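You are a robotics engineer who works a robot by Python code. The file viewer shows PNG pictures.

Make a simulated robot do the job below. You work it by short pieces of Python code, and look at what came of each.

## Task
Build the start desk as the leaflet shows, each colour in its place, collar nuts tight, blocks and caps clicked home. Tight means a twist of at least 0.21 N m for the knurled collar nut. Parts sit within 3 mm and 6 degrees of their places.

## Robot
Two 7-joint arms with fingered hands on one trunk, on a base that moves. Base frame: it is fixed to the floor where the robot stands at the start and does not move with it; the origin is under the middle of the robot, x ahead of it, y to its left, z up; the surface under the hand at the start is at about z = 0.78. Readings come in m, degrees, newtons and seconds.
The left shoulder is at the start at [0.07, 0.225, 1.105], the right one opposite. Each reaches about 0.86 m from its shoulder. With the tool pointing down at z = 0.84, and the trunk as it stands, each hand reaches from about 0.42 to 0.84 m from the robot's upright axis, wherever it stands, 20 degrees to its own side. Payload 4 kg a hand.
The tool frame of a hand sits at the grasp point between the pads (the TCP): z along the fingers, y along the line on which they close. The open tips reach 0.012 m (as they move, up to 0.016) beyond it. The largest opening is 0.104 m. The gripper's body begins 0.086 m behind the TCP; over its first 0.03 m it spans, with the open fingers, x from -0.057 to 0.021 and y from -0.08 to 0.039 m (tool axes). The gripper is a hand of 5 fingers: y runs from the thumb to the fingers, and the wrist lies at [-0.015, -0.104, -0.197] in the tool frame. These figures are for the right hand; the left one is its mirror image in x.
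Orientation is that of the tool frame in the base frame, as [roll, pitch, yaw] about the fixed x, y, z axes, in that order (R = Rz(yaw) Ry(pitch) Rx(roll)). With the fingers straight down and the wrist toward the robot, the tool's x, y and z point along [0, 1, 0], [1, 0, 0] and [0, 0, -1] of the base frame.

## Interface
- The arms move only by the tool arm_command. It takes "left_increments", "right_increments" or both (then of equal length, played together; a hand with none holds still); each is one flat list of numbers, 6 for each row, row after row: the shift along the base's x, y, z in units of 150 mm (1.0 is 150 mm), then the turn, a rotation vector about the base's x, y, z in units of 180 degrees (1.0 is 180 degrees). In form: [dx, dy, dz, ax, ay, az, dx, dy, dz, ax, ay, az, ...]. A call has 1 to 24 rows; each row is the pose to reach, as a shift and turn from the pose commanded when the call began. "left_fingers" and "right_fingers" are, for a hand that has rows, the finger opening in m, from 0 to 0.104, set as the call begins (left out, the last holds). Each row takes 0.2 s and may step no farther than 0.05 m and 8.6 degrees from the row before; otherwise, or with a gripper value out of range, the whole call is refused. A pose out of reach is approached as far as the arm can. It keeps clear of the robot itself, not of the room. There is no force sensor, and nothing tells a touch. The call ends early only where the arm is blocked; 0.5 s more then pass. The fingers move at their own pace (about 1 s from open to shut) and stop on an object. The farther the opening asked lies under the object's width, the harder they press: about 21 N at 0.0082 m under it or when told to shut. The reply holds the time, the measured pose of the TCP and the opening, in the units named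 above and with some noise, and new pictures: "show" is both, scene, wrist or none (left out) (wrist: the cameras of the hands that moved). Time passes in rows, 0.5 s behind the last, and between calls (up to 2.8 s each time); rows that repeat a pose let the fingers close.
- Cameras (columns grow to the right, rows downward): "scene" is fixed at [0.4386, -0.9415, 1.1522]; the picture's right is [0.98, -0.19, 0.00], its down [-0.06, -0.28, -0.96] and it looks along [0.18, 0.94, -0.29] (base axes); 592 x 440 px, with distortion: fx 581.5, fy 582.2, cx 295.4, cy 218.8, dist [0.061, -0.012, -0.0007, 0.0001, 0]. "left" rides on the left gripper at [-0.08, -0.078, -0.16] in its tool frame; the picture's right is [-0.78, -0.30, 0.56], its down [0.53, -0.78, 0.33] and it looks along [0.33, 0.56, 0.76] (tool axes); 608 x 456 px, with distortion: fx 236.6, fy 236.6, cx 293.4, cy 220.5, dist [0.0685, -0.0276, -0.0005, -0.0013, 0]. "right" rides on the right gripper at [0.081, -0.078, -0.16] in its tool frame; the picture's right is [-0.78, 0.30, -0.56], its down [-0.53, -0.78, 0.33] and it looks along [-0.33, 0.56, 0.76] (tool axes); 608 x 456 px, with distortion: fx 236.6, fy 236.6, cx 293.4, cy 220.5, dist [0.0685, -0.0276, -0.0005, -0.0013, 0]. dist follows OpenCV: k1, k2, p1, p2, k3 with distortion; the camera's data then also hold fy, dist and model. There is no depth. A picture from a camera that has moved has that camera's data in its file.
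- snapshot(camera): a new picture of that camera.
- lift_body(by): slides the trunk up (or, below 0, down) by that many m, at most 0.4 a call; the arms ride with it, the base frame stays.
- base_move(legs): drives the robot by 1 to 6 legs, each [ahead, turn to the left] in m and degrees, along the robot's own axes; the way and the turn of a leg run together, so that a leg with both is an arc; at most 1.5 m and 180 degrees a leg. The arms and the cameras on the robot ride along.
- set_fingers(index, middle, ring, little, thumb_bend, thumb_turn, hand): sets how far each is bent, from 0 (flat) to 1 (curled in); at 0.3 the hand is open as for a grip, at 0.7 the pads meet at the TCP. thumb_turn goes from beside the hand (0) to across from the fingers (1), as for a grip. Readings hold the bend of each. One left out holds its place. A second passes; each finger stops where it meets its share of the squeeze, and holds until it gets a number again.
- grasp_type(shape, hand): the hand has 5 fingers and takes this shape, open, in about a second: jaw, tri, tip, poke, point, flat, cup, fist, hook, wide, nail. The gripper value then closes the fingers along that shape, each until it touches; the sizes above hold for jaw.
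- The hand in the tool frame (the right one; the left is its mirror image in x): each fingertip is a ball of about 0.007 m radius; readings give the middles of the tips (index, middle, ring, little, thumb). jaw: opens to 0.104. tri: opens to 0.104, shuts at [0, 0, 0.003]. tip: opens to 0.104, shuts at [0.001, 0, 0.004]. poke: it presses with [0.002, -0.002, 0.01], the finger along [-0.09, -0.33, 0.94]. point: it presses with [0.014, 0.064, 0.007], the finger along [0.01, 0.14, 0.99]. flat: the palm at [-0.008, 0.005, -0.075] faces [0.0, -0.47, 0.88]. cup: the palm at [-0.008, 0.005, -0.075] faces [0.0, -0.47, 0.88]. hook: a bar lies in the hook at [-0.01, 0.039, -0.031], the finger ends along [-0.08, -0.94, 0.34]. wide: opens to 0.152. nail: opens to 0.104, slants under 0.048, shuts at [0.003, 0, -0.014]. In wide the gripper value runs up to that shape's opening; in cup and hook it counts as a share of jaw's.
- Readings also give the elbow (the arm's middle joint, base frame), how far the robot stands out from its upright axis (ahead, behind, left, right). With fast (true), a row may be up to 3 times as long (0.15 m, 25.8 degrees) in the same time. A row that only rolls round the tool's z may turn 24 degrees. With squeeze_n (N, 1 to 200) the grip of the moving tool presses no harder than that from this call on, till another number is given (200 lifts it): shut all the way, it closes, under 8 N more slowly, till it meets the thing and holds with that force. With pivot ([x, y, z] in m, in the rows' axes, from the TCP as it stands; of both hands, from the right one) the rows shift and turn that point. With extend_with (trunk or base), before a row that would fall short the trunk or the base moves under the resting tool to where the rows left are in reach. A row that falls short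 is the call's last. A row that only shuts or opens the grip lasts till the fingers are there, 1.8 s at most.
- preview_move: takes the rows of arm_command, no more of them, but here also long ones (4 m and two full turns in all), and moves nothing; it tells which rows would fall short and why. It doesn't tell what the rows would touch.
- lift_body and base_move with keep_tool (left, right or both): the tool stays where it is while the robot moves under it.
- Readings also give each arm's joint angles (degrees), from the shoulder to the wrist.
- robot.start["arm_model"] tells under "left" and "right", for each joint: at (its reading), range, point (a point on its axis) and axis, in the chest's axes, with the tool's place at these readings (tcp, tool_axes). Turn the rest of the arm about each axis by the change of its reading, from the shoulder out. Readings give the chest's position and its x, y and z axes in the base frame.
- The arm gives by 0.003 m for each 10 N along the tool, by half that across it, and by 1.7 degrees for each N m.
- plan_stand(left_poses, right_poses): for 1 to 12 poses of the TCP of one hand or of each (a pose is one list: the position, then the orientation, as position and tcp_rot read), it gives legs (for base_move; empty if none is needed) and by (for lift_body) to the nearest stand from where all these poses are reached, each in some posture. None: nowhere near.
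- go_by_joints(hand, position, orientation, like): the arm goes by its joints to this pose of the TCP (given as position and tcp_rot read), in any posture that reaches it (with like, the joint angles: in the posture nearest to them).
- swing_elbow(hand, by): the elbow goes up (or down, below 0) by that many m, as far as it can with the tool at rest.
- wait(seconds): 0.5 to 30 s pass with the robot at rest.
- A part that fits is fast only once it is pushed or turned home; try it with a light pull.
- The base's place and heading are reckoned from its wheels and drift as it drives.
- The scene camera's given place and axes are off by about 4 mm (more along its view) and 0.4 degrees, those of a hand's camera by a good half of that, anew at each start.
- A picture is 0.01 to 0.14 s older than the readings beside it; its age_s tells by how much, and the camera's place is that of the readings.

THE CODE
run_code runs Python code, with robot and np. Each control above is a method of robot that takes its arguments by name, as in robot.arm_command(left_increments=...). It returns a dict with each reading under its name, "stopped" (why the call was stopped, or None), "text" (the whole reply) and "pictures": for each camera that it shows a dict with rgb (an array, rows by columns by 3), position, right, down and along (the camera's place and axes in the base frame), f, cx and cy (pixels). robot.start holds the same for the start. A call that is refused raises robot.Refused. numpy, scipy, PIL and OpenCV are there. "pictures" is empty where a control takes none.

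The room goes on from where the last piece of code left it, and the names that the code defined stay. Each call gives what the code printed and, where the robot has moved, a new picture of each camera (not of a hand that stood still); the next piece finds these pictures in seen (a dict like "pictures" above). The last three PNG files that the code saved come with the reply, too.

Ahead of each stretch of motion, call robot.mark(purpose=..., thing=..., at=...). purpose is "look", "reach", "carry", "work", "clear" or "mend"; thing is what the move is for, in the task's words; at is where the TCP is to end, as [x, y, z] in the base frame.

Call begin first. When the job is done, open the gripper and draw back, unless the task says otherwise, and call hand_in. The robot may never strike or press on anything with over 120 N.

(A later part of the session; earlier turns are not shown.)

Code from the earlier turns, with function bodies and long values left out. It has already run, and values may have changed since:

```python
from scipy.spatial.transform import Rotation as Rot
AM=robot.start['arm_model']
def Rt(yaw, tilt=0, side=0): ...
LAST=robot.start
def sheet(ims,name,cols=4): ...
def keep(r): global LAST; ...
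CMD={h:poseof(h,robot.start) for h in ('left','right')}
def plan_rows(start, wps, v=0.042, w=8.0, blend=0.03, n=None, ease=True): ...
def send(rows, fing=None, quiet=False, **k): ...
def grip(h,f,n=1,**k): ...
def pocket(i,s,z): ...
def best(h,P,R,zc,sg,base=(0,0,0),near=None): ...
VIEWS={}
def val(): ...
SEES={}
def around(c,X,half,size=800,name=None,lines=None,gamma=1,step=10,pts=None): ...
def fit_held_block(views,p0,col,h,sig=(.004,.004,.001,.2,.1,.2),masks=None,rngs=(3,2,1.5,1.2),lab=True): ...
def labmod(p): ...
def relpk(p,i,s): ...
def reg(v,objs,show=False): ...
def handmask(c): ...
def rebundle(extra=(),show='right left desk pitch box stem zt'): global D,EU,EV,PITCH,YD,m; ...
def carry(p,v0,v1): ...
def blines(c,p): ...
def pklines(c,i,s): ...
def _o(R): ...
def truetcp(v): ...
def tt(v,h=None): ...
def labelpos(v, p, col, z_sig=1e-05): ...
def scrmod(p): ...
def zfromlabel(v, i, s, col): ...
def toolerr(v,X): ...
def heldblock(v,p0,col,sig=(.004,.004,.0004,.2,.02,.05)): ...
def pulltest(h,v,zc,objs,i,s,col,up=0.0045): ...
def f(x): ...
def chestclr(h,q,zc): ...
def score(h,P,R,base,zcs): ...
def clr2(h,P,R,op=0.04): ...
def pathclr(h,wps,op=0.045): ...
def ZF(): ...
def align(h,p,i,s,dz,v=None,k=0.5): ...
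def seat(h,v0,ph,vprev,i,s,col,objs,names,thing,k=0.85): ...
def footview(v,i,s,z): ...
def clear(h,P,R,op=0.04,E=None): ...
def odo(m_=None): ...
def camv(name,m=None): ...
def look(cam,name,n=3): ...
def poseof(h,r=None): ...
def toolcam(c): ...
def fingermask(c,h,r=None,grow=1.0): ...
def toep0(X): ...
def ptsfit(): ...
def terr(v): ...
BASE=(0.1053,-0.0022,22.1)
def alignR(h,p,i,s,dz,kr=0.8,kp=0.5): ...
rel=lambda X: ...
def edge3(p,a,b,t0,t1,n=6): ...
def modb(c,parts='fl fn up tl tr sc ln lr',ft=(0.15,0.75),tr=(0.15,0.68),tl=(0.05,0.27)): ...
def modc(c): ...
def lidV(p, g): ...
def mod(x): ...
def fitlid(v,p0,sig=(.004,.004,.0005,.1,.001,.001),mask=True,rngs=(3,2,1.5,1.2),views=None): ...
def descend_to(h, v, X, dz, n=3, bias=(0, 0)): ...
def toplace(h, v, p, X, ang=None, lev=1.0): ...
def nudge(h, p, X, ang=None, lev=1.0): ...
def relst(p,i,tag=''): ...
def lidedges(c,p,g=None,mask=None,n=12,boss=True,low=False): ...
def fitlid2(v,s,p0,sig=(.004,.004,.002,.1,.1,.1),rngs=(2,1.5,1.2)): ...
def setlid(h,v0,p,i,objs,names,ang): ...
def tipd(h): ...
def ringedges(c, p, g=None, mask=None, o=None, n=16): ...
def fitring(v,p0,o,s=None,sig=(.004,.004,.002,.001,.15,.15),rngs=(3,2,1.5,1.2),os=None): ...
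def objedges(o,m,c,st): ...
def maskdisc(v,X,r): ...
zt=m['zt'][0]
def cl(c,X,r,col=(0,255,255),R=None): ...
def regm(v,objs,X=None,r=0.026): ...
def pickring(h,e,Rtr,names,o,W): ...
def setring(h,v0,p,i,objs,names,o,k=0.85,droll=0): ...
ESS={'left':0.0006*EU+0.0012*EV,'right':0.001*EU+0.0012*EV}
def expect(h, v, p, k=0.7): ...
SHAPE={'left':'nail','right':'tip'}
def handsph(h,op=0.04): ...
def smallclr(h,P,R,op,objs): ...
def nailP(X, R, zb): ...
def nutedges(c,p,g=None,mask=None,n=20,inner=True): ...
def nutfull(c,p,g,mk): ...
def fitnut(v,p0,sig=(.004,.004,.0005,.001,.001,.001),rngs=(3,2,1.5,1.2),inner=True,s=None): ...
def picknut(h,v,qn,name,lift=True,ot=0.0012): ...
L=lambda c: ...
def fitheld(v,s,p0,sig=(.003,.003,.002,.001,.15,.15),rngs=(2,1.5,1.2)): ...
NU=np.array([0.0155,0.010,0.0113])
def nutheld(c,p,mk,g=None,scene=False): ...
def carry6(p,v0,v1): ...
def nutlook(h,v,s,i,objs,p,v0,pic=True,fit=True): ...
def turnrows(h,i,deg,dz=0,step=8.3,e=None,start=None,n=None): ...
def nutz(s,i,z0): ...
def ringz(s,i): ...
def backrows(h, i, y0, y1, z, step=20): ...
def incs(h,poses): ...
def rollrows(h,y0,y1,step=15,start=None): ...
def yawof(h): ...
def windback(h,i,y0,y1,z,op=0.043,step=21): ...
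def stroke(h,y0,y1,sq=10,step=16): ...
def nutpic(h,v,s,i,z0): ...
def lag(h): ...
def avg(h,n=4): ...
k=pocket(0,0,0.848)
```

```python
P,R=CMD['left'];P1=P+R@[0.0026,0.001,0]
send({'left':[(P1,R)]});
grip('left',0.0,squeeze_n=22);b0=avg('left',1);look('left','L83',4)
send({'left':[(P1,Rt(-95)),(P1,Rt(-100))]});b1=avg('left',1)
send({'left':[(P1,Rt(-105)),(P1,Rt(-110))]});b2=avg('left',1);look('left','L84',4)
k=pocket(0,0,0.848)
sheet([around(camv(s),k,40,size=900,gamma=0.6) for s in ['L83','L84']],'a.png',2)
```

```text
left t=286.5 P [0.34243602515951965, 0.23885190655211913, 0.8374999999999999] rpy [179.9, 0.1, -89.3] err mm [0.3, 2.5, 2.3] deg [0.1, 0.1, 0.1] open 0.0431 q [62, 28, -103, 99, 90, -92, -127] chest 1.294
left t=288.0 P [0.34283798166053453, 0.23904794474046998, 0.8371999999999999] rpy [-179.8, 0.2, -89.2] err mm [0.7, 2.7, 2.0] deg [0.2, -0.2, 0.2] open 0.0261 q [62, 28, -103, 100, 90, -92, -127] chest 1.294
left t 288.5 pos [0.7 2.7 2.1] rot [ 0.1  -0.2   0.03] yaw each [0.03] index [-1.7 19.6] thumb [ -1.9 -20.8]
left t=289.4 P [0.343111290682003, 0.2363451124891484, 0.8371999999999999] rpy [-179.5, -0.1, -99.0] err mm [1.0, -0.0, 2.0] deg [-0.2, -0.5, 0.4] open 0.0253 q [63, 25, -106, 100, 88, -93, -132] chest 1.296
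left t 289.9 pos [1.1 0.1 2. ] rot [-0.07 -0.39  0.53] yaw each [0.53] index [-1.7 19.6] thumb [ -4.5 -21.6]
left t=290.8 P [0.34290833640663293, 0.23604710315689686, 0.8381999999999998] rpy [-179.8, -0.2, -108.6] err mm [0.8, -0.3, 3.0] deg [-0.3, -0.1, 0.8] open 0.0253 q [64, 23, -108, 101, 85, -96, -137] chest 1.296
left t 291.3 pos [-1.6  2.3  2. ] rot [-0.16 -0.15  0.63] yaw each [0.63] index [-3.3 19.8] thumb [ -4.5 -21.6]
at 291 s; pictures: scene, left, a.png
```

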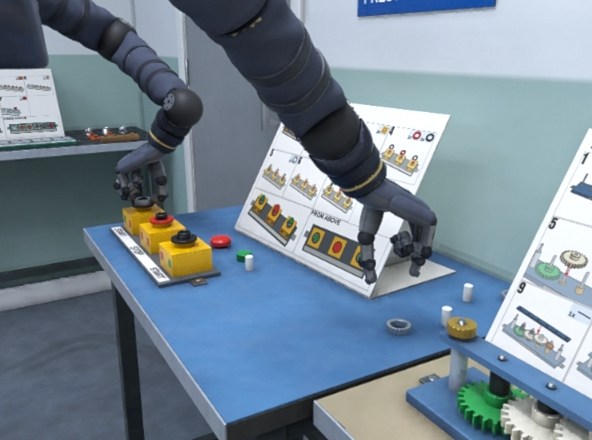

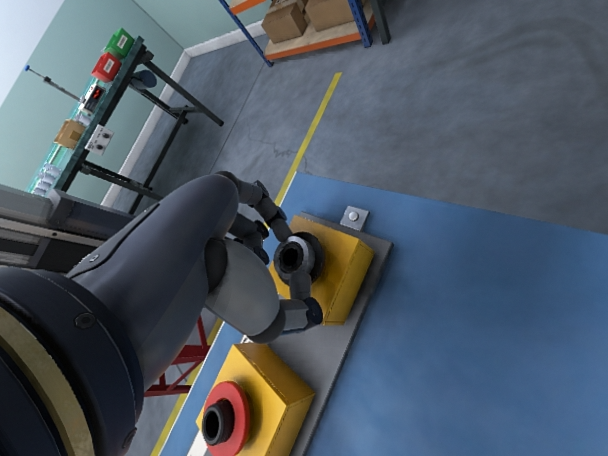

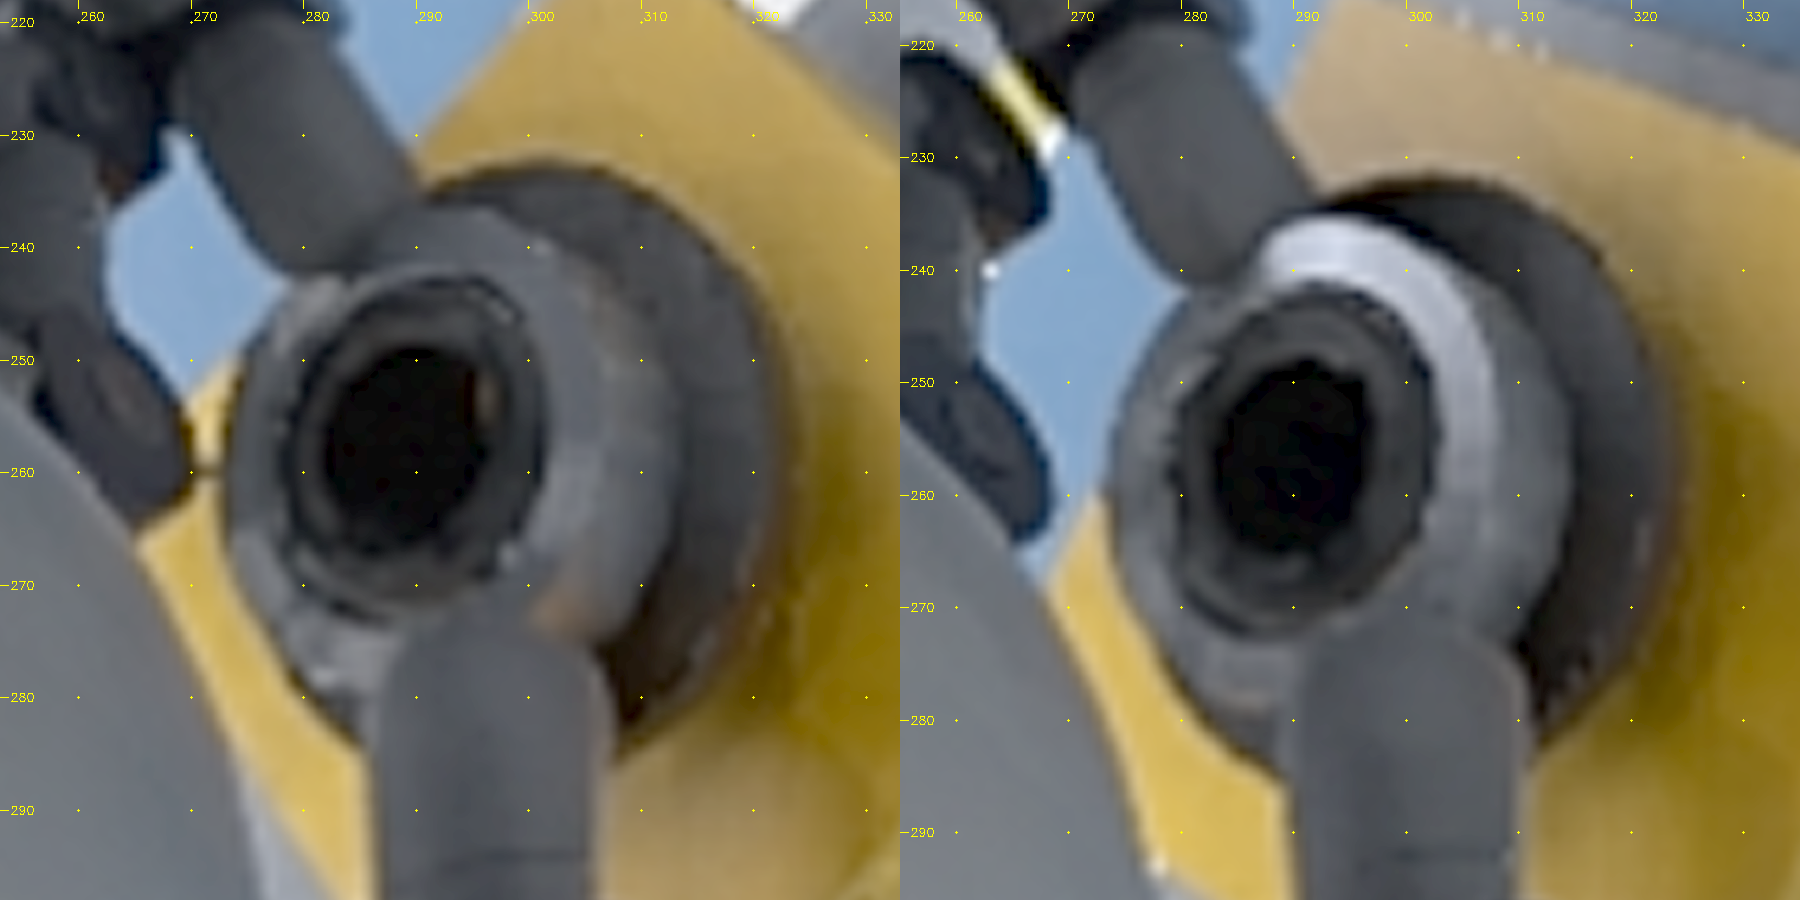

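```python
send({'left':[(P1,Rt(-114)),(P1,Rt(-118))]});b3=avg('left',2);look('left','L85',4)
robot.mark(purpose='clear',thing='collar nut',at=(P1+[0,0,0.0]).tolist())
grip('left',0.043);b4=avg('left',2);look('left','L86',4)
print('twist about %.2f N m'%((b3[5]-b4[5])/1.7))
k=pocket(0,0,0.848)
sheet([around(camv(s),k,40,size=900,gamma=0.6) for s in ['L85','L86']],'a.png',2)
```

```text
left t=292.1 P [0.34013514940921297, 0.23877463571900148, 0.8370999999999998] rpy [180.0, 0.1, -116.8] err mm [-2.0, 2.4, 1.9] deg [0.1, -0.0, 0.6] open 0.0254 q [65, 21, -110, 102, 83, -98, -141] chest 1.296
left t 293.1 pos [-2.   2.4  1.9] rot [ 0.18 -0.09  0.63] yaw each [0.63 0.63] index [-3.3 19.8] thumb [ -3.3 -21.9]
left t=294.6 P [0.3424241690103438, 0.23765196512366246, 0.8369999999999999] rpy [180.0, 0.2, -117.4] err mm [0.3, 1.3, 1.8] deg [0.2, -0.1, 0.0] open 0.0433 q [65, 21, -110, 102, 82, -98, -142] chest 1.296
left t 295.6 pos [0.2 1.3 1.8] rot [ 0.18 -0.09  0.03] yaw each [0.03 0.03] index [-2.6 28. ] thumb [ -1.6 -29.1]
twist about 0.35 N m
at 296 s; pictures: scene, left, a.png
```

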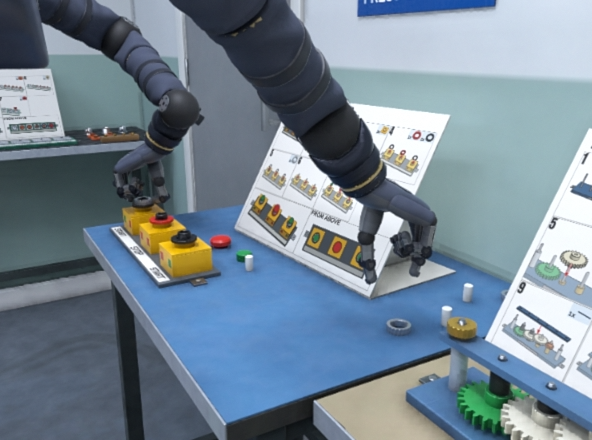

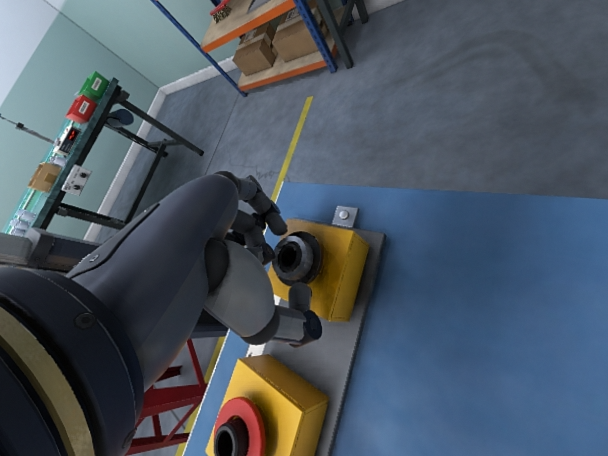

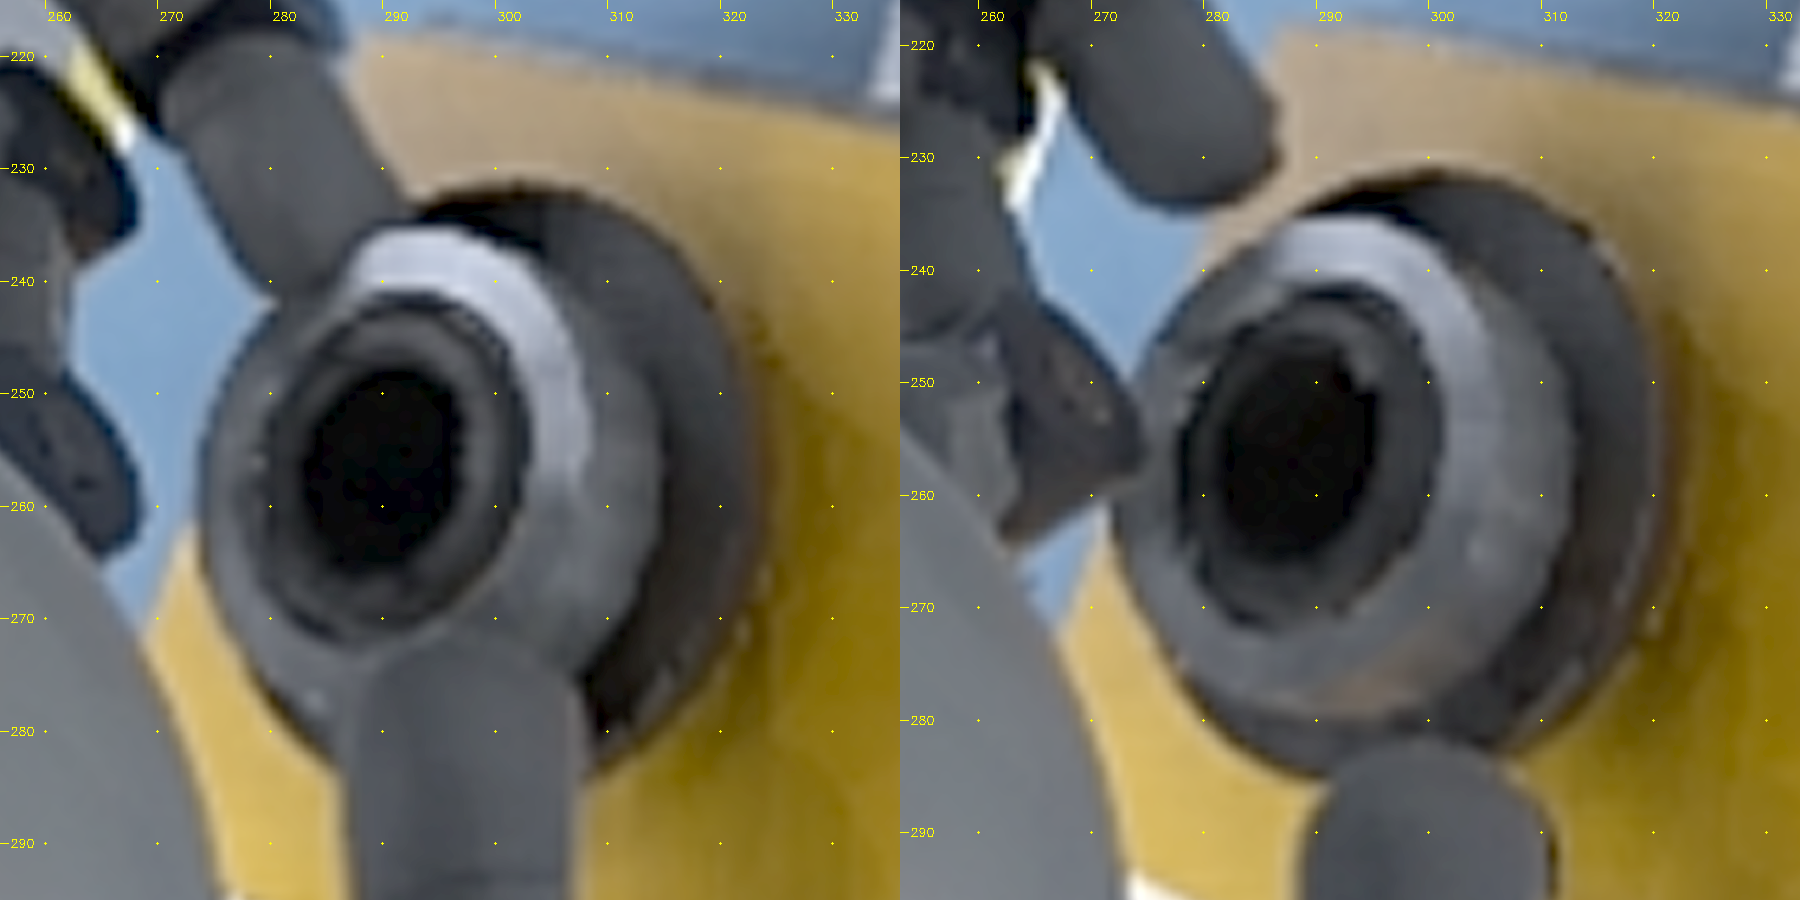

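```python
SHAPE['right']='nail'
for h,i,ys in [('right',2,range(80,360,20)),('right',1,range(80,360,20)),('left',1,range(-170,130,20))]:
    for zc in (1.25,1.30,1.36):
        A=pocket(i,0,0.837);out=[]
        for y in ys:
            R=Rt(y);b=best(h,A,R,zc,-1,BASE)
            if b is None: out.append('%d:--'%y);continue
            cc=clear(h,A,R,0.04,b[1])
            out.append('%d:%d/%d(%d,%d,%d)'%(y,chestclr(h,b[0],zc)*1e3,cc['leaf'][0]*1e3,b[0][4],b[0][5],b[0][6]))
        print(h,i,zc,' '.join(out))
print(np.array(AM['right']['range']).tolist())
```

```text
right 2 1.25 80:-36/152(-43,-96,61) 100:-15/146(-28,-90,55) 120:30/145(-12,-82,55) 140:45/150(1,-68,45) 160:39/153(18,-54,29) 180:50/153(42,-51,-4) 200:84/158(63,-52,-30) 220:125/164(77,-62,-54) 240:165/160(88,-67,-71) 260:165/150(91,-79,-86) 280:166/144(95,-84,-99) 300:166/143(97,-87,-112) 320:159/147(97,-89,-124) 340:152/143(91,-96,-134)
right 2 1.3 80:-3/152(-40,-90,70) 100:7/146(-28,-83,64) 120:38/145(-16,-72,56) 140:59/150(-2,-59,44) 160:67/153(13,-47,28) 180:74/153(40,-45,-8) 200:102/158(61,-47,-35) 220:138/164(75,-58,-59) 240:176/160(85,-65,-76) 260:194/150(87,-77,-91) 280:198/144(90,-82,-104) 300:198/143(92,-86,-116) 320:191/147(91,-88,-127) 340:180/143(84,-95,-138)
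right 2 1.36 80:37/152(-39,-82,78) 100:43/146(-29,-74,71) 120:64/145(-19,-63,63) 140:92/150(-8,-51,52) 160:117/153(10,-39,26) 180:122/153(39,-38,-15) 200:142/158(62,-42,-43) 220:171/164(74,-55,-67) 240:185/160(78,-68,-85) 260:191/150(83,-75,-98) 280:193/144(85,-80,-110) 300:192/143(86,-84,-122) 320:180/147(80,-92,-133) 340:174/143(77,-93,-143)
right 1 1.25 80:-19/143(-51,-103,68) 100:-27/136(-44,-92,52) 120:-13/136(-26,-89,44) 140:19/140(-6,-83,43) 160:46/144(10,-71,33) 180:55/143(29,-62,12) 200:77/148(49,-58,-11) 220:109/154(68,-58,-35) 240:148/150(80,-68,-57) 260:172/140(90,-74,-75) 280:172/134(97,-80,-91) 300:172/134(101,-86,-106) 320:165/138(97,-96,-120) 340:158/133(96,-98,-133)
right 1 1.3 80:7/143(-47,-98,76) 100:7/136(-37,-90,64) 120:10/136(-26,-81,51) 140:26/140(-10,-73,42) 160:48/144(6,-64,23) 180:78/143(26,-55,8) 200:95/148(46,-58,-22) 220:124/154(64,-61,-44) 240:160/150(77,-66,-63) 260:178/140(87,-73,-81) 280:190/134(93,-79,-96) 300:189/134(90,-90,-111) 320:190/138(91,-95,-124) 340:186/133(90,-97,-137)
right 1 1.36 80:41/143(-45,-91,84) 100:42/136(-37,-82,72) 120:47/136(-27,-72,58) 140:56/140(-12,-63,47) 160:72/144(3,-53,27) 180:97/143(24,-47,1) 200:119/148(46,-51,-31) 220:137/154(63,-57,-53) 240:153/150(75,-64,-72) 260:167/140(83,-71,-89) 280:177/134(87,-78,-104) 300:162/134(83,-89,-118) 320:161/138(83,-93,-131) 340:162/133(81,-96,-143)
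left 1 1.25 -170:102/166(81,-98,-164) -150:138/155(86,-102,-153) -130:154/138(94,-98,-142) -110:159/133(96,-97,-129) -90:167/137(96,-94,-116) -70:173/133(100,-84,-103) -50:171/135(96,-79,-88) -30:172/141(88,-73,-72) -10:136/152(77,-68,-54) 10:99/154(64,-59,-31) 30:69/147(45,-59,-9) 50:51/143(25,-64,13) 70:44/144(6,-73,33) 90:6/139(-10,-84,43) 110:-20/135(-30,-89,45)
left 1 1.3 -170:106/166(70,-101,-167) -150:141/155(81,-98,-156) -130:171/138(84,-100,-145) -110:186/133(87,-99,-133) -90:196/137(93,-91,-121) -70:192/133(92,-86,-107) -50:185/135(89,-80,-93) -30:172/141(83,-74,-78) -10:149/152(76,-62,-59) 10:114/154(61,-58,-39) 30:89/147(43,-56,-17) 50:75/143(22,-56,12) 70:48/144(3,-64,34) 90:18/139(-13,-74,45) 110:7/135(-28,-83,55)
left 1 1.36 -170:28/166(-50,-108,113) -150:146/155(68,-100,-162) -130:159/138(72,-101,-152) -110:169/133(81,-95,-140) -90:170/137(83,-92,-127) -70:172/133(83,-87,-114) -50:177/135(87,-76,-100) -30:167/141(81,-69,-85) -10:153/152(72,-62,-69) 10:137/154(59,-56,-50) 30:118/147(42,-47,-23) 50:89/143(20,-48,2) 70:68/144(0,-54,34) 90:48/139(-16,-63,46) 110:45/135(-28,-74,63)
[[-66.0, 170.0], [-23.0, 147.0], [-147.0, 147.0], [2.0, 144.0], [-164.0, 164.0], [-115.0, 115.0], [-172.0, 172.0]]
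at 296 s; pictures: none, as the robot has not moved
```

```python
m=val()
for y in range(90,240,15):
    for sd in (0,-6):
        R=Rt(y,0,sd);P=nailP(m['n1'],R,zt-0.001);b=best('right',P,R,1.295,-1,BASE)
        if b is None: print(y,sd,None);continue
        print(y,sd,np.round(b[0]).astype(int).tolist(),b[1].round(2),{k:v[0] for k,v in clear('right',P,R,0.044,b[1]).items()},smallclr('right',P,R,0.044,'p2 p3'))
for P,y in [((0.40,0.42,0.93),20),((0.40,0.42,0.93),60),((0.45,0.40,0.93),60),((0.36,0.44,0.93),-30)]:
    b=best('left',np.array(P),Rt(y),1.295,-1,BASE);print(P,y,np.round(b[0]).astype(int).tolist(),b[1].round(2),{k:v[0] for k,v in clear('left',np.array(P),Rt(y),0.044,b[1]).items()})
for y in range(-30,130,20):
    R=Rt(y);P=np.r_[m['p1'],zt+0.016];b=best('left',P,R,1.295,-1,BASE)
    if b is not None: print('p1',y,np.round(b[0]).astype(int).tolist(),b[1].round(2),'%.3f'%chestclr('left',b[0],1.295),{k:v[0] for k,v in clear('left',P,R,0.03,b[1]).items()})
```

```text
90 0 [11, 66, -49, 90, 17, -36, 76] [ 0.4  -0.44  1.15] {'leaf': 0.086, 'belt': 0.065, 'wall': 0.203} {'p2': 0.001, 'p3': 0.086}
90 -6 [7, 62, -41, 91, 14, -45, 69] [ 0.39 -0.43  1.13] {'leaf': 0.078, 'belt': 0.068, 'wall': 0.202} {'p2': 0.001, 'p3': 0.084}
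105 0 [6, 66, -43, 87, 30, -25, 49] [ 0.39 -0.45  1.15] {'leaf': 0.08, 'belt': 0.066, 'wall': 0.201} {'p2': 0.007, 'p3': 0.079}
105 -6 [9, 66, -47, 89, 20, -31, 57] [ 0.4  -0.44  1.15] {'leaf': 0.072, 'belt': 0.07, 'wall': 0.201} {'p2': 0.01, 'p3': 0.078}
120 0 [14, 69, -53, 82, 62, -15, 11] [ 0.41 -0.45  1.17] {'leaf': 0.073, 'belt': 0.063, 'wall': 0.203} {'p2': 0.015, 'p3': 0.078}
120 -6 [16, 69, -56, 86, 34, -18, 35] [ 0.41 -0.45  1.17] {'leaf': 0.067, 'belt': 0.068, 'wall': 0.203} {'p2': 0.016, 'p3': 0.078}
135 0 [-4, 48, -4, 76, 76, -44, -45] [ 0.35 -0.41  1.07] {'leaf': 0.058, 'belt': 0.065, 'wall': 0.208} {'p2': 0.012, 'p3': 0.083}
135 -6 [6, 65, -38, 81, 80, -20, -29] [ 0.39 -0.45  1.15] {'leaf': 0.055, 'belt': 0.07, 'wall': 0.21} {'p2': 0.015, 'p3': 0.084}
150 0 [2, 48, -6, 69, 85, -53, -67] [ 0.37 -0.4   1.07] {'leaf': 0.046, 'belt': 0.072, 'wall': 0.21} {'p2': 0.008, 'p3': 0.093}
150 -6 [-2, 48, -5, 74, 81, -48, -65] [ 0.36 -0.41  1.07] {'leaf': 0.043, 'belt': 0.077, 'wall': 0.214} {'p2': 0.014, 'p3': 0.095}
165 0 [9, 47, -9, 60, 89, -64, -84] [ 0.4  -0.39  1.07] {'leaf': 0.037, 'belt': 0.075, 'wall': 0.206} {'p2': 0.013, 'p3': 0.087}
165 -6 [4, 47, -7, 67, 88, -58, -84] [ 0.38 -0.4   1.07] {'leaf': 0.036, 'belt': 0.08, 'wall': 0.213} {'p2': 0.019, 'p3': 0.09}
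180 0 [19, 49, -22, 51, 96, -71, -99] [ 0.43 -0.38  1.09] {'leaf': 0.036, 'belt': 0.08, 'wall': 0.206} {'p2': 0.017, 'p3': 0.086}
180 -6 [11, 47, -10, 58, 90, -69, -100] [ 0.4  -0.38  1.08] {'leaf': 0.036, 'belt': 0.084, 'wall': 0.214} {'p2': 0.023, 'p3': 0.09}
195 0 [28, 46, -27, 41, 94, -81, -114] [ 0.46 -0.35  1.1 ] {'leaf': 0.042, 'belt': 0.079, 'wall': 0.209} {'p2': 0.02, 'p3': 0.09}
195 -6 [22, 48, -23, 49, 96, -75, -115] [ 0.44 -0.37  1.09] {'leaf': 0.044, 'belt': 0.081, 'wall': 0.217} {'p2': 0.025, 'p3': 0.095}
210 0 [37, 42, -33, 30, 89, -89, -129] [ 0.49 -0.32  1.1 ] {'leaf': 0.051, 'belt': 0.068, 'wall': 0.187} {'p2': 0.027, 'p3': 0.097}
210 -6 [30, 45, -29, 39, 92, -85, -130] [ 0.47 -0.34  1.1 ] {'leaf': 0.051, 'belt': 0.069, 'wall': 0.207} {'p2': 0.031, 'p3': 0.102}
225 0 [46, 37, -38, 16, 81, -94, -146] [ 0.52 -0.28  1.12] {'leaf': 0.045, 'belt': 0.058, 'wall': 0.163} {'p2': 0.034, 'p3': 0.1}
225 -6 [40, 43, -42, 28, 93, -90, -145] [ 0.5  -0.32  1.11] {'leaf': 0.049, 'belt': 0.06, 'wall': 0.181} {'p2': 0.036, 'p3': 0.104}
(0.4, 0.42, 0.93) 20 [35, 64, -49, 99, 102, -69, -73] [0.07 0.54 1.17] {'leaf': 0.212, 'belt': 0.794, 'wall': 0.279}
(0.4, 0.42, 0.93) 60 [27, 74, -50, 114, 81, -41, -22] [0.02 0.54 1.21] {'leaf': 0.203, 'belt': 0.799, 'wall': 0.278}
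(0.45, 0.4, 0.93) 60 [35, 64, -54, 110, 75, -47, -17] [0.07 0.54 1.17] {'leaf': 0.154, 'belt': 0.758, 'wall': 0.237}
(0.36, 0.44, 0.93) -30 [55, 60, -71, 91, 107, -93, -115] [0.12 0.55 1.2 ] {'leaf': 0.257, 'belt': 0.838, 'wall': 0.237}
p1 -30 [48, -14, -76, 42, 83, -75, -95] [0.34 0.23 1.09] 0.132 {'leaf': 0.056, 'belt': 0.358, 'wall': 0.219}
p1 -10 [44, -6, -74, 57, 76, -65, -72] [0.32 0.27 1.06] 0.126 {'leaf': 0.065, 'belt': 0.357, 'wall': 0.244}
p1 10 [42, 0, -78, 69, 67, -53, -45] [0.3  0.3  1.05] 0.132 {'leaf': 0.065, 'belt': 0.362, 'wall': 0.277}
p1 30 [36, 3, -76, 78, 46, -50, -17] [0.27 0.31 1.03] 0.119 {'leaf': 0.058, 'belt': 0.354, 'wall': 0.291}
p1 50 [35, 4, -79, 83, 25, -51, 16] [0.26 0.31 1.03] 0.116 {'leaf': 0.054, 'belt': 0.352, 'wall': 0.29}
p1 70 [29, 1, -77, 85, 6, -60, 39] [0.24 0.28 1.01] 0.090 {'leaf': 0.055, 'belt': 0.358, 'wall': 0.295}
p1 90 [23, -4, -74, 83, -9, -71, 56] [0.23 0.24 1.  ] 0.062 {'leaf': 0.053, 'belt': 0.371, 'wall': 0.292}
p1 110 [23, -10, -75, 77, -16, -82, 75] [0.23 0.21 1.  ] 0.047 {'leaf': 0.049, 'belt': 0.387, 'wall': 0.288}
at 296 s; pictures: none, as the robot has not moved
```

```python
THING='collar nut';DEST=pocket(1,0,0.845)
Rn=Rt(114,0,0);Pn=nailP(m['n1'],Rn,zt+0.022)-ESS['right']
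robot.mark(purpose='reach',thing=THING,at=Pn.tolist())
keep(robot.grasp_type(shape='nail',hand='right'));SHAPE['right']='nail'
PL,RL=CMD['left']
wl=[(PL+[0,0,0.035],RL),(np.array([0.36,0.31,0.91]),Rt(-60)),(np.array([0.41,0.40,0.93]),Rt(40))]
rl=plan_rows(CMD['left'],wl,v=0.03,w=8.0,blend=0.02);print(len(rl))
rr=plan_rows(CMD['right'],[(Pn,Rn)],n=9);rr=[CMD['right']]*3+rr
r=robot.preview_move(left_increments=incs('left',rl[:24]));print(r['text'][:200])
if 'fall short' not in r['text']:
    send({'left':rl,'right':rr},{'right':0.044})
    look('right','R62',3);SEES['R62']=[];tt('R62');look('scene','S55',4)
    qn=fitnut('R62',np.r_[m['n1'],zt+NU[1],0,0,0],sig=(.004,.004,.0005,.001,.001,.001));print(qn.round(4));toolerr('R62',qn[:3])
    c=camv('R62');L=[cl(c,qn[:3],NU[2]),cl(c,qn[:3]-[0,0,NU[1]],NU[0],(255,255,255))]
    sheet([around(c,qn[:3],70,size=900,gamma=0.8,lines=L),around(camv('S55'),qn[:3],50,size=900,gamma=0.7)],'a.png',2)
```

```text
22
every row is in reach
left fingertips at the last pose, as now bent (base frame): [[0.426, 0.383, 0.945], [0.414, 0.413, 0.979], [0.423, 0.427, 0.986], [0.431, 0.435, 0.993], [0.388, 0.426, 0.946]]
left t=301.5 P [0.41093729198444773, 0.4005829995533723, 0.9314999999999999] rpy [179.8, -0.1, 40.9] err mm [0.9, 0.6, 1.5] deg [-0.1, -0.2, 0.3] open 0.043 q [62, 72, -87, 108, 102, -41, -49] chest 1.296
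right t=301.5 P [0.7021919943087493, -0.263327038308673, 0.7958999999999999] rpy [-180.0, 0.1, 114.7] err mm [0.7, 4.1, -1.3] deg [-0.1, -0.0, 0.1] open 0.0448 q [40, 75, -86, 88, 28, -14, 60] chest 1.296
R62 true TCP [0.7006, -0.262, 0.7966] minus cmd uvz mm [0.9, 5.4, -0.6] rot [-0.21, -0.08, 0.08]
fit [0.6994, -0.2638, 0.7913, -0.0, -0.0001, -0.0] sd [0.0003, 0.0001, 0.0004, 0.001, 0.001, 0.001] n 33 mad 0.39
[ 6.994e-01 -2.638e-01  7.913e-01 -0.000e+00 -1.000e-04 -0.000e+00]
target in tool mm [-1.2 -1.8  5.3]
at 301 s; pictures: scene, right, left, a.png
```

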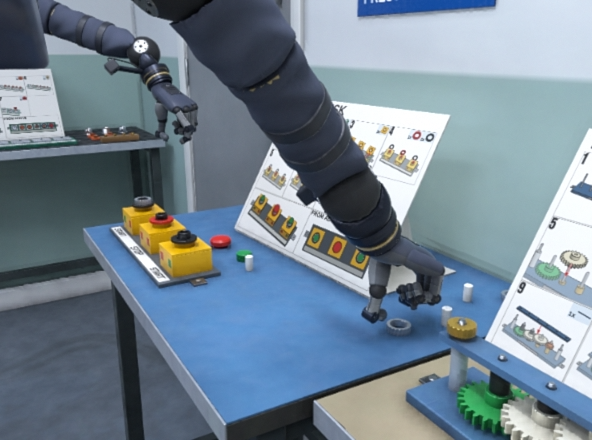

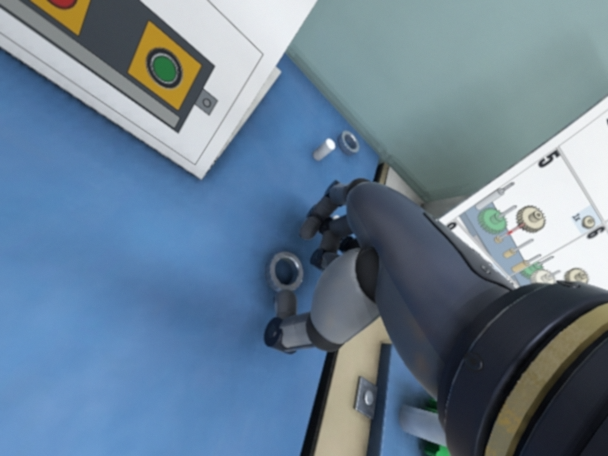

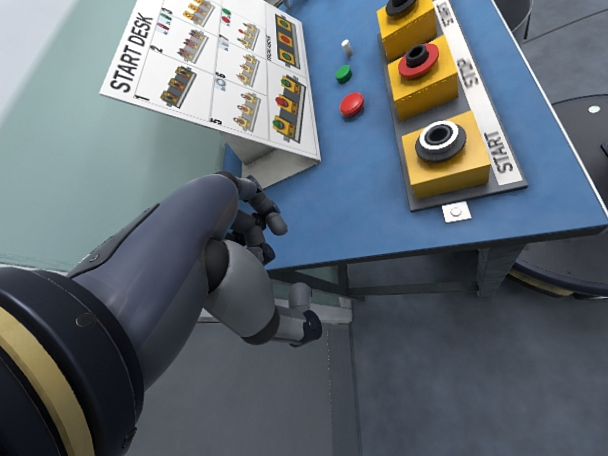

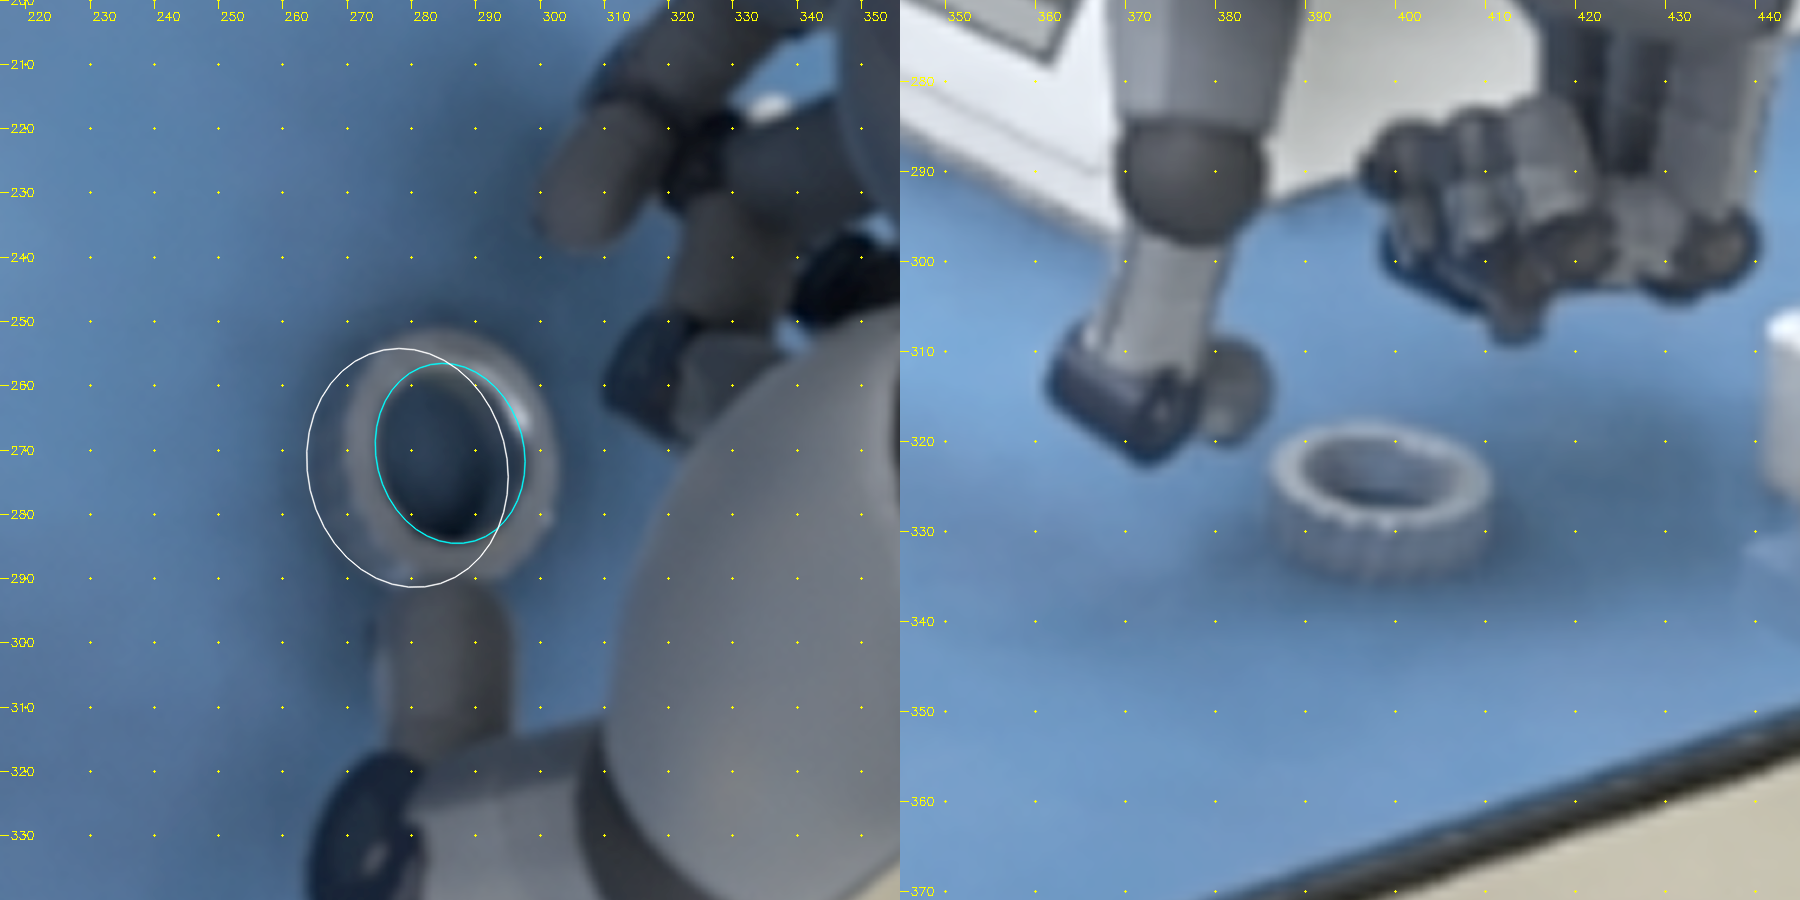

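```python
qq=qn.copy();qq[:3]-=CMD['right'][1]@[0.0008,0,0]
q=picknut('right','R62',qq,'R63')
look('scene','S56',4)
c=camv('R63');L=[cl(c,q[:3],NU[2]),cl(c,q[:3]-[0,0,NU[1]],NU[0],(255,255,255))] if 'R63' in VIEWS else None
sheet([around(c,q[:3],45,size=900,gamma=0.8,lines=L),around(camv('S56'),q[:3],50,size=900,gamma=0.7)],'a.png',2)
```

```text
right t=302.4 P [0.7005584799814755, -0.2667110641570658, 0.7742999999999999] rpy [-180.0, 0.1, 114.7] err mm [-0.1, 3.3, -1.7] deg [-0.1, -0.0, 0.1] open 0.0448 q [36, 72, -84, 85, 24, -12, 63] chest 1.296
R63a true TCP [0.7016, -0.2654, 0.7747] minus cmd uvz mm [2.4, 4.0, -1.3] rot [-0.18, 0.05, 0.13]
fit [0.7001, -0.2636, 0.792, -0.0, -0.0001, -0.0] sd [0.0005, 0.0002, 0.0008, 0.001, 0.001, 0.001] n 22 mad 0.33
target in tool mm [  2.3  -0.7 -17.4]
Traceback (most recent call last):
  File "code186", line 4, in <module>
    c=camv('R63');L=[cl(c,q[:3],NU[2]),cl(c,q[:3]-[0,0,NU[1]],NU[0],(255,255,255))] if 'R63' in VIEWS else None
  File "code68", line 7, in camv
    m=m or val();c=VIEWS[name];d=m[c['cam']]+(m['j'+name] if 'j'+name in m else 0);c=corr(c,d)
                   ~~~~~^^^^^^
KeyError: 'R63'
at 302 s; pictures: scene, right
```

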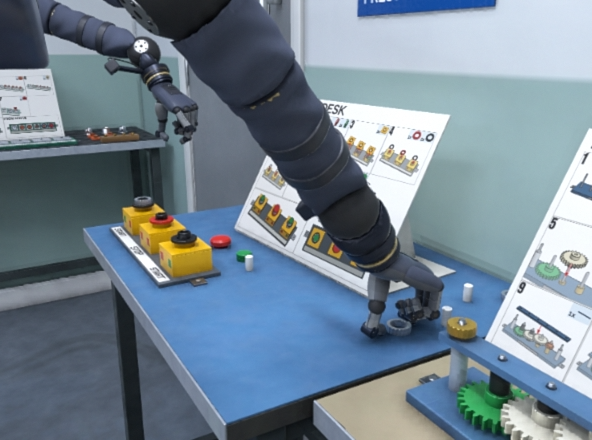

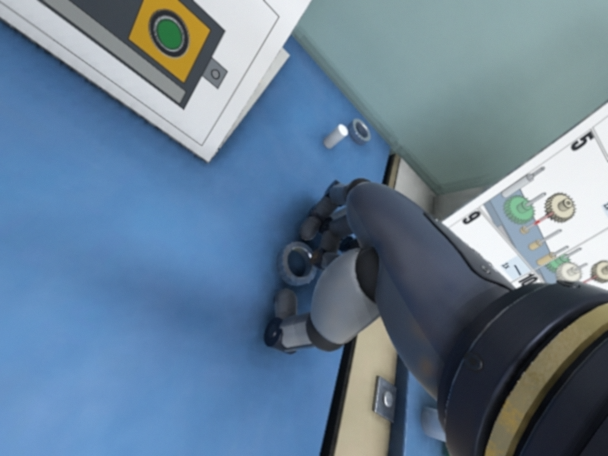

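```python
tipd('right');P1,R=CMD['right']
grip('right',0.0,squeeze_n=5);d=tipd('right')
if 0.039<d<0.047:
    robot.mark(purpose='carry',thing=THING,at=DEST.tolist())
    send({'right':[(P1+[0,0,dd],R) for dd in (0.006,0.014,0.022)]});tipd('right')
look('right','R63',4);SEES['R63']=[];Pt,Rtr=truetcp('R63');look('scene','S57',4)
q=fitheld('R63','S57',np.r_[Pt+Rtr@[0.002,0.0005,-0.0165],0,0,0]);toolerr('R63',q[:3]);qn1=q
c=camv('R63');cs=camv('S57');L=lambda c:[cl(c,q[:3],NU[2]),cl(c,q[:3]-[0,0,NU[1]],NU[0],(255,255,255))]
sheet([around(c,q[:3],45,size=900,gamma=0.8,lines=L(c)),around(cs,q[:3],40,size=900,gamma=0.7,lines=L(cs))],'a.png',2)
```

```text
tips [ 0.001   0.0302 -0.0147] [ 0.0006 -0.0305 -0.0155] apart 0.0607
right t=303.7 P [0.7005584799814755, -0.2667110641570658, 0.7744999999999999] rpy [-180.0, 0.1, 114.7] err mm [-0.1, 3.3, -1.5] deg [-0.1, -0.0, 0.1] open 0.0282 q [36, 72, -84, 85, 24, -12, 63] chest 1.296
tips [ 0.0019  0.0188 -0.0135] [ 0.0018 -0.0242 -0.0159] apart 0.0430
right t=304.8 P [0.7023425839252593, -0.26832877028543856, 0.7980999999999999] rpy [179.9, 0.2, 114.7] err mm [1.7, 1.7, 0.1] deg [-0.1, -0.2, 0.1] open 0.026 q [40, 76, -86, 88, 29, -14, 59] chest 1.296
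tips [ 0.0019  0.0188 -0.0135] [ 0.0024 -0.0231 -0.0135] apart 0.0419
fit [0.6969, -0.2668, 0.8185, -0.0, 0.0834, -0.1538] sd [0.0003, 0.0001, 0.0003, 0.001, 0.0179, 0.0248] n 23 mad 0.15
target in tool mm [  2.2  -4.8 -18.8]
at 305 s; pictures: scene, right, a.png
```

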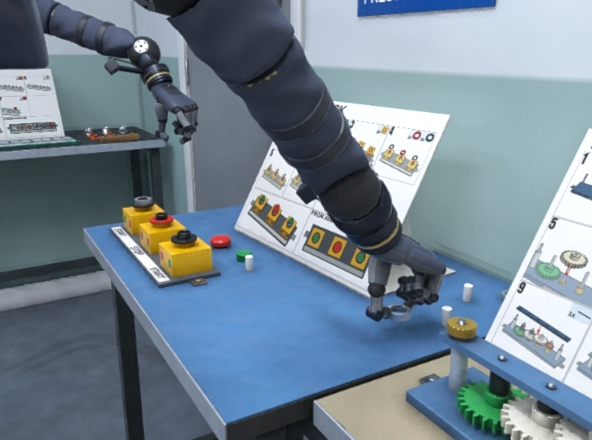

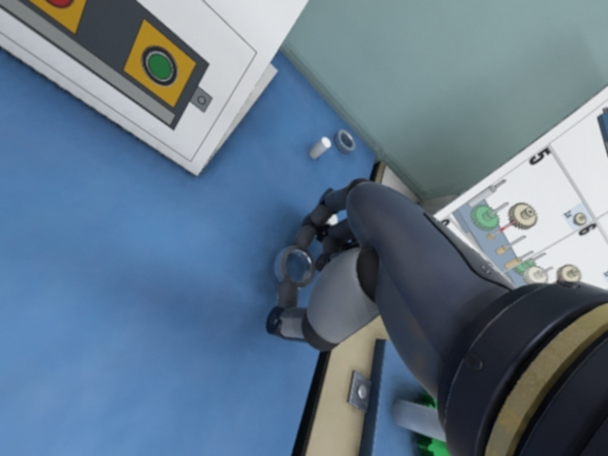

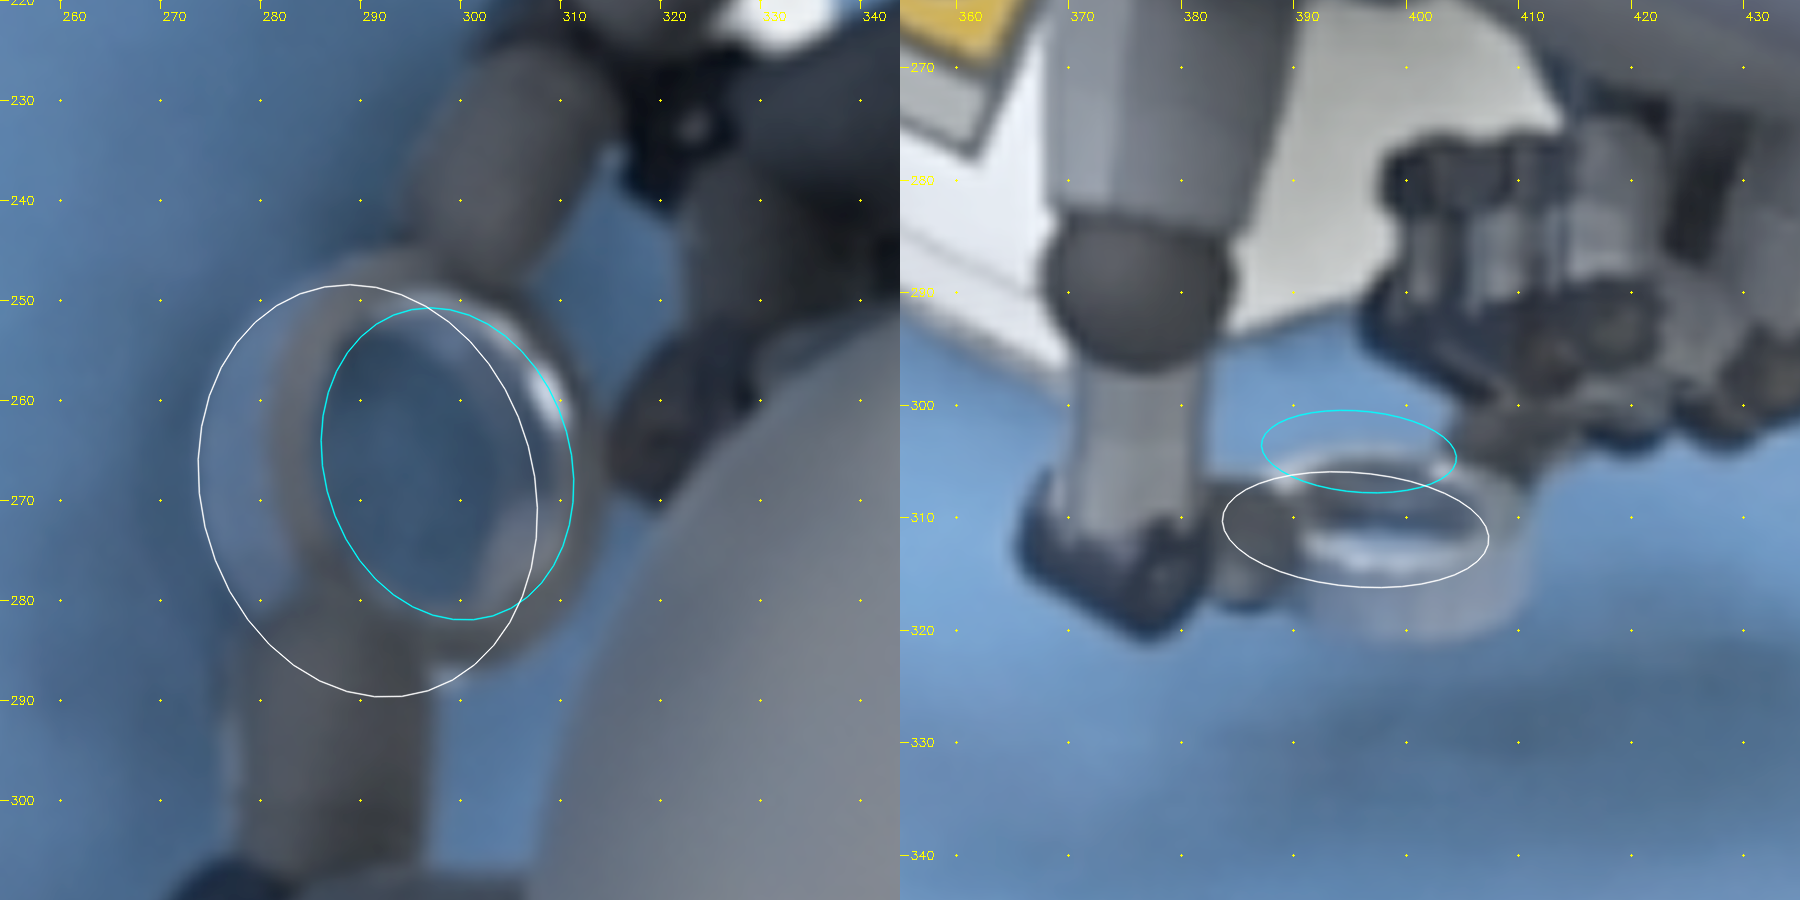

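```python
Pt,Rtr=truetcp('R63');tt('R63')
q=fitheld('R63','S57',np.r_[Pt+Rtr@[0.0012,-0.0025,-0.0145],0,0,0],rngs=(1.5,1.2,1.2));toolerr('R63',q[:3]);qn1=q
c=camv('R63');cs=camv('S57');L=lambda c:[cl(c,q[:3],NU[2]),cl(c,q[:3],NU[0],(255,255,0)),cl(c,q[:3]-[0,0,NU[1]],NU[0],(255,255,255))]
sheet([around(c,q[:3],35,size=900,gamma=0.7,lines=L(c)),around(cs,q[:3],25,size=900,gamma=0.7,lines=L(cs)),around(c,q[:3],35,size=900,gamma=0.7),around(cs,q[:3],25,size=900,gamma=0.7)],'a.png',2)
```

```text
R63 true TCP [0.7022, -0.267, 0.7997] minus cmd uvz mm [2.5, 2.4, 1.7] rot [-0.25, -0.12, 0.05]
fit [0.7007, -0.2682, 0.8118, -0.0, 0.0067, -0.0096] sd [0.0002, 0.0001, 0.0002, 0.001, 0.0144, 0.0194] n 29 mad 0.12
target in tool mm [ -0.6  -1.9 -12.1]
at 305 s; pictures: a.png
```

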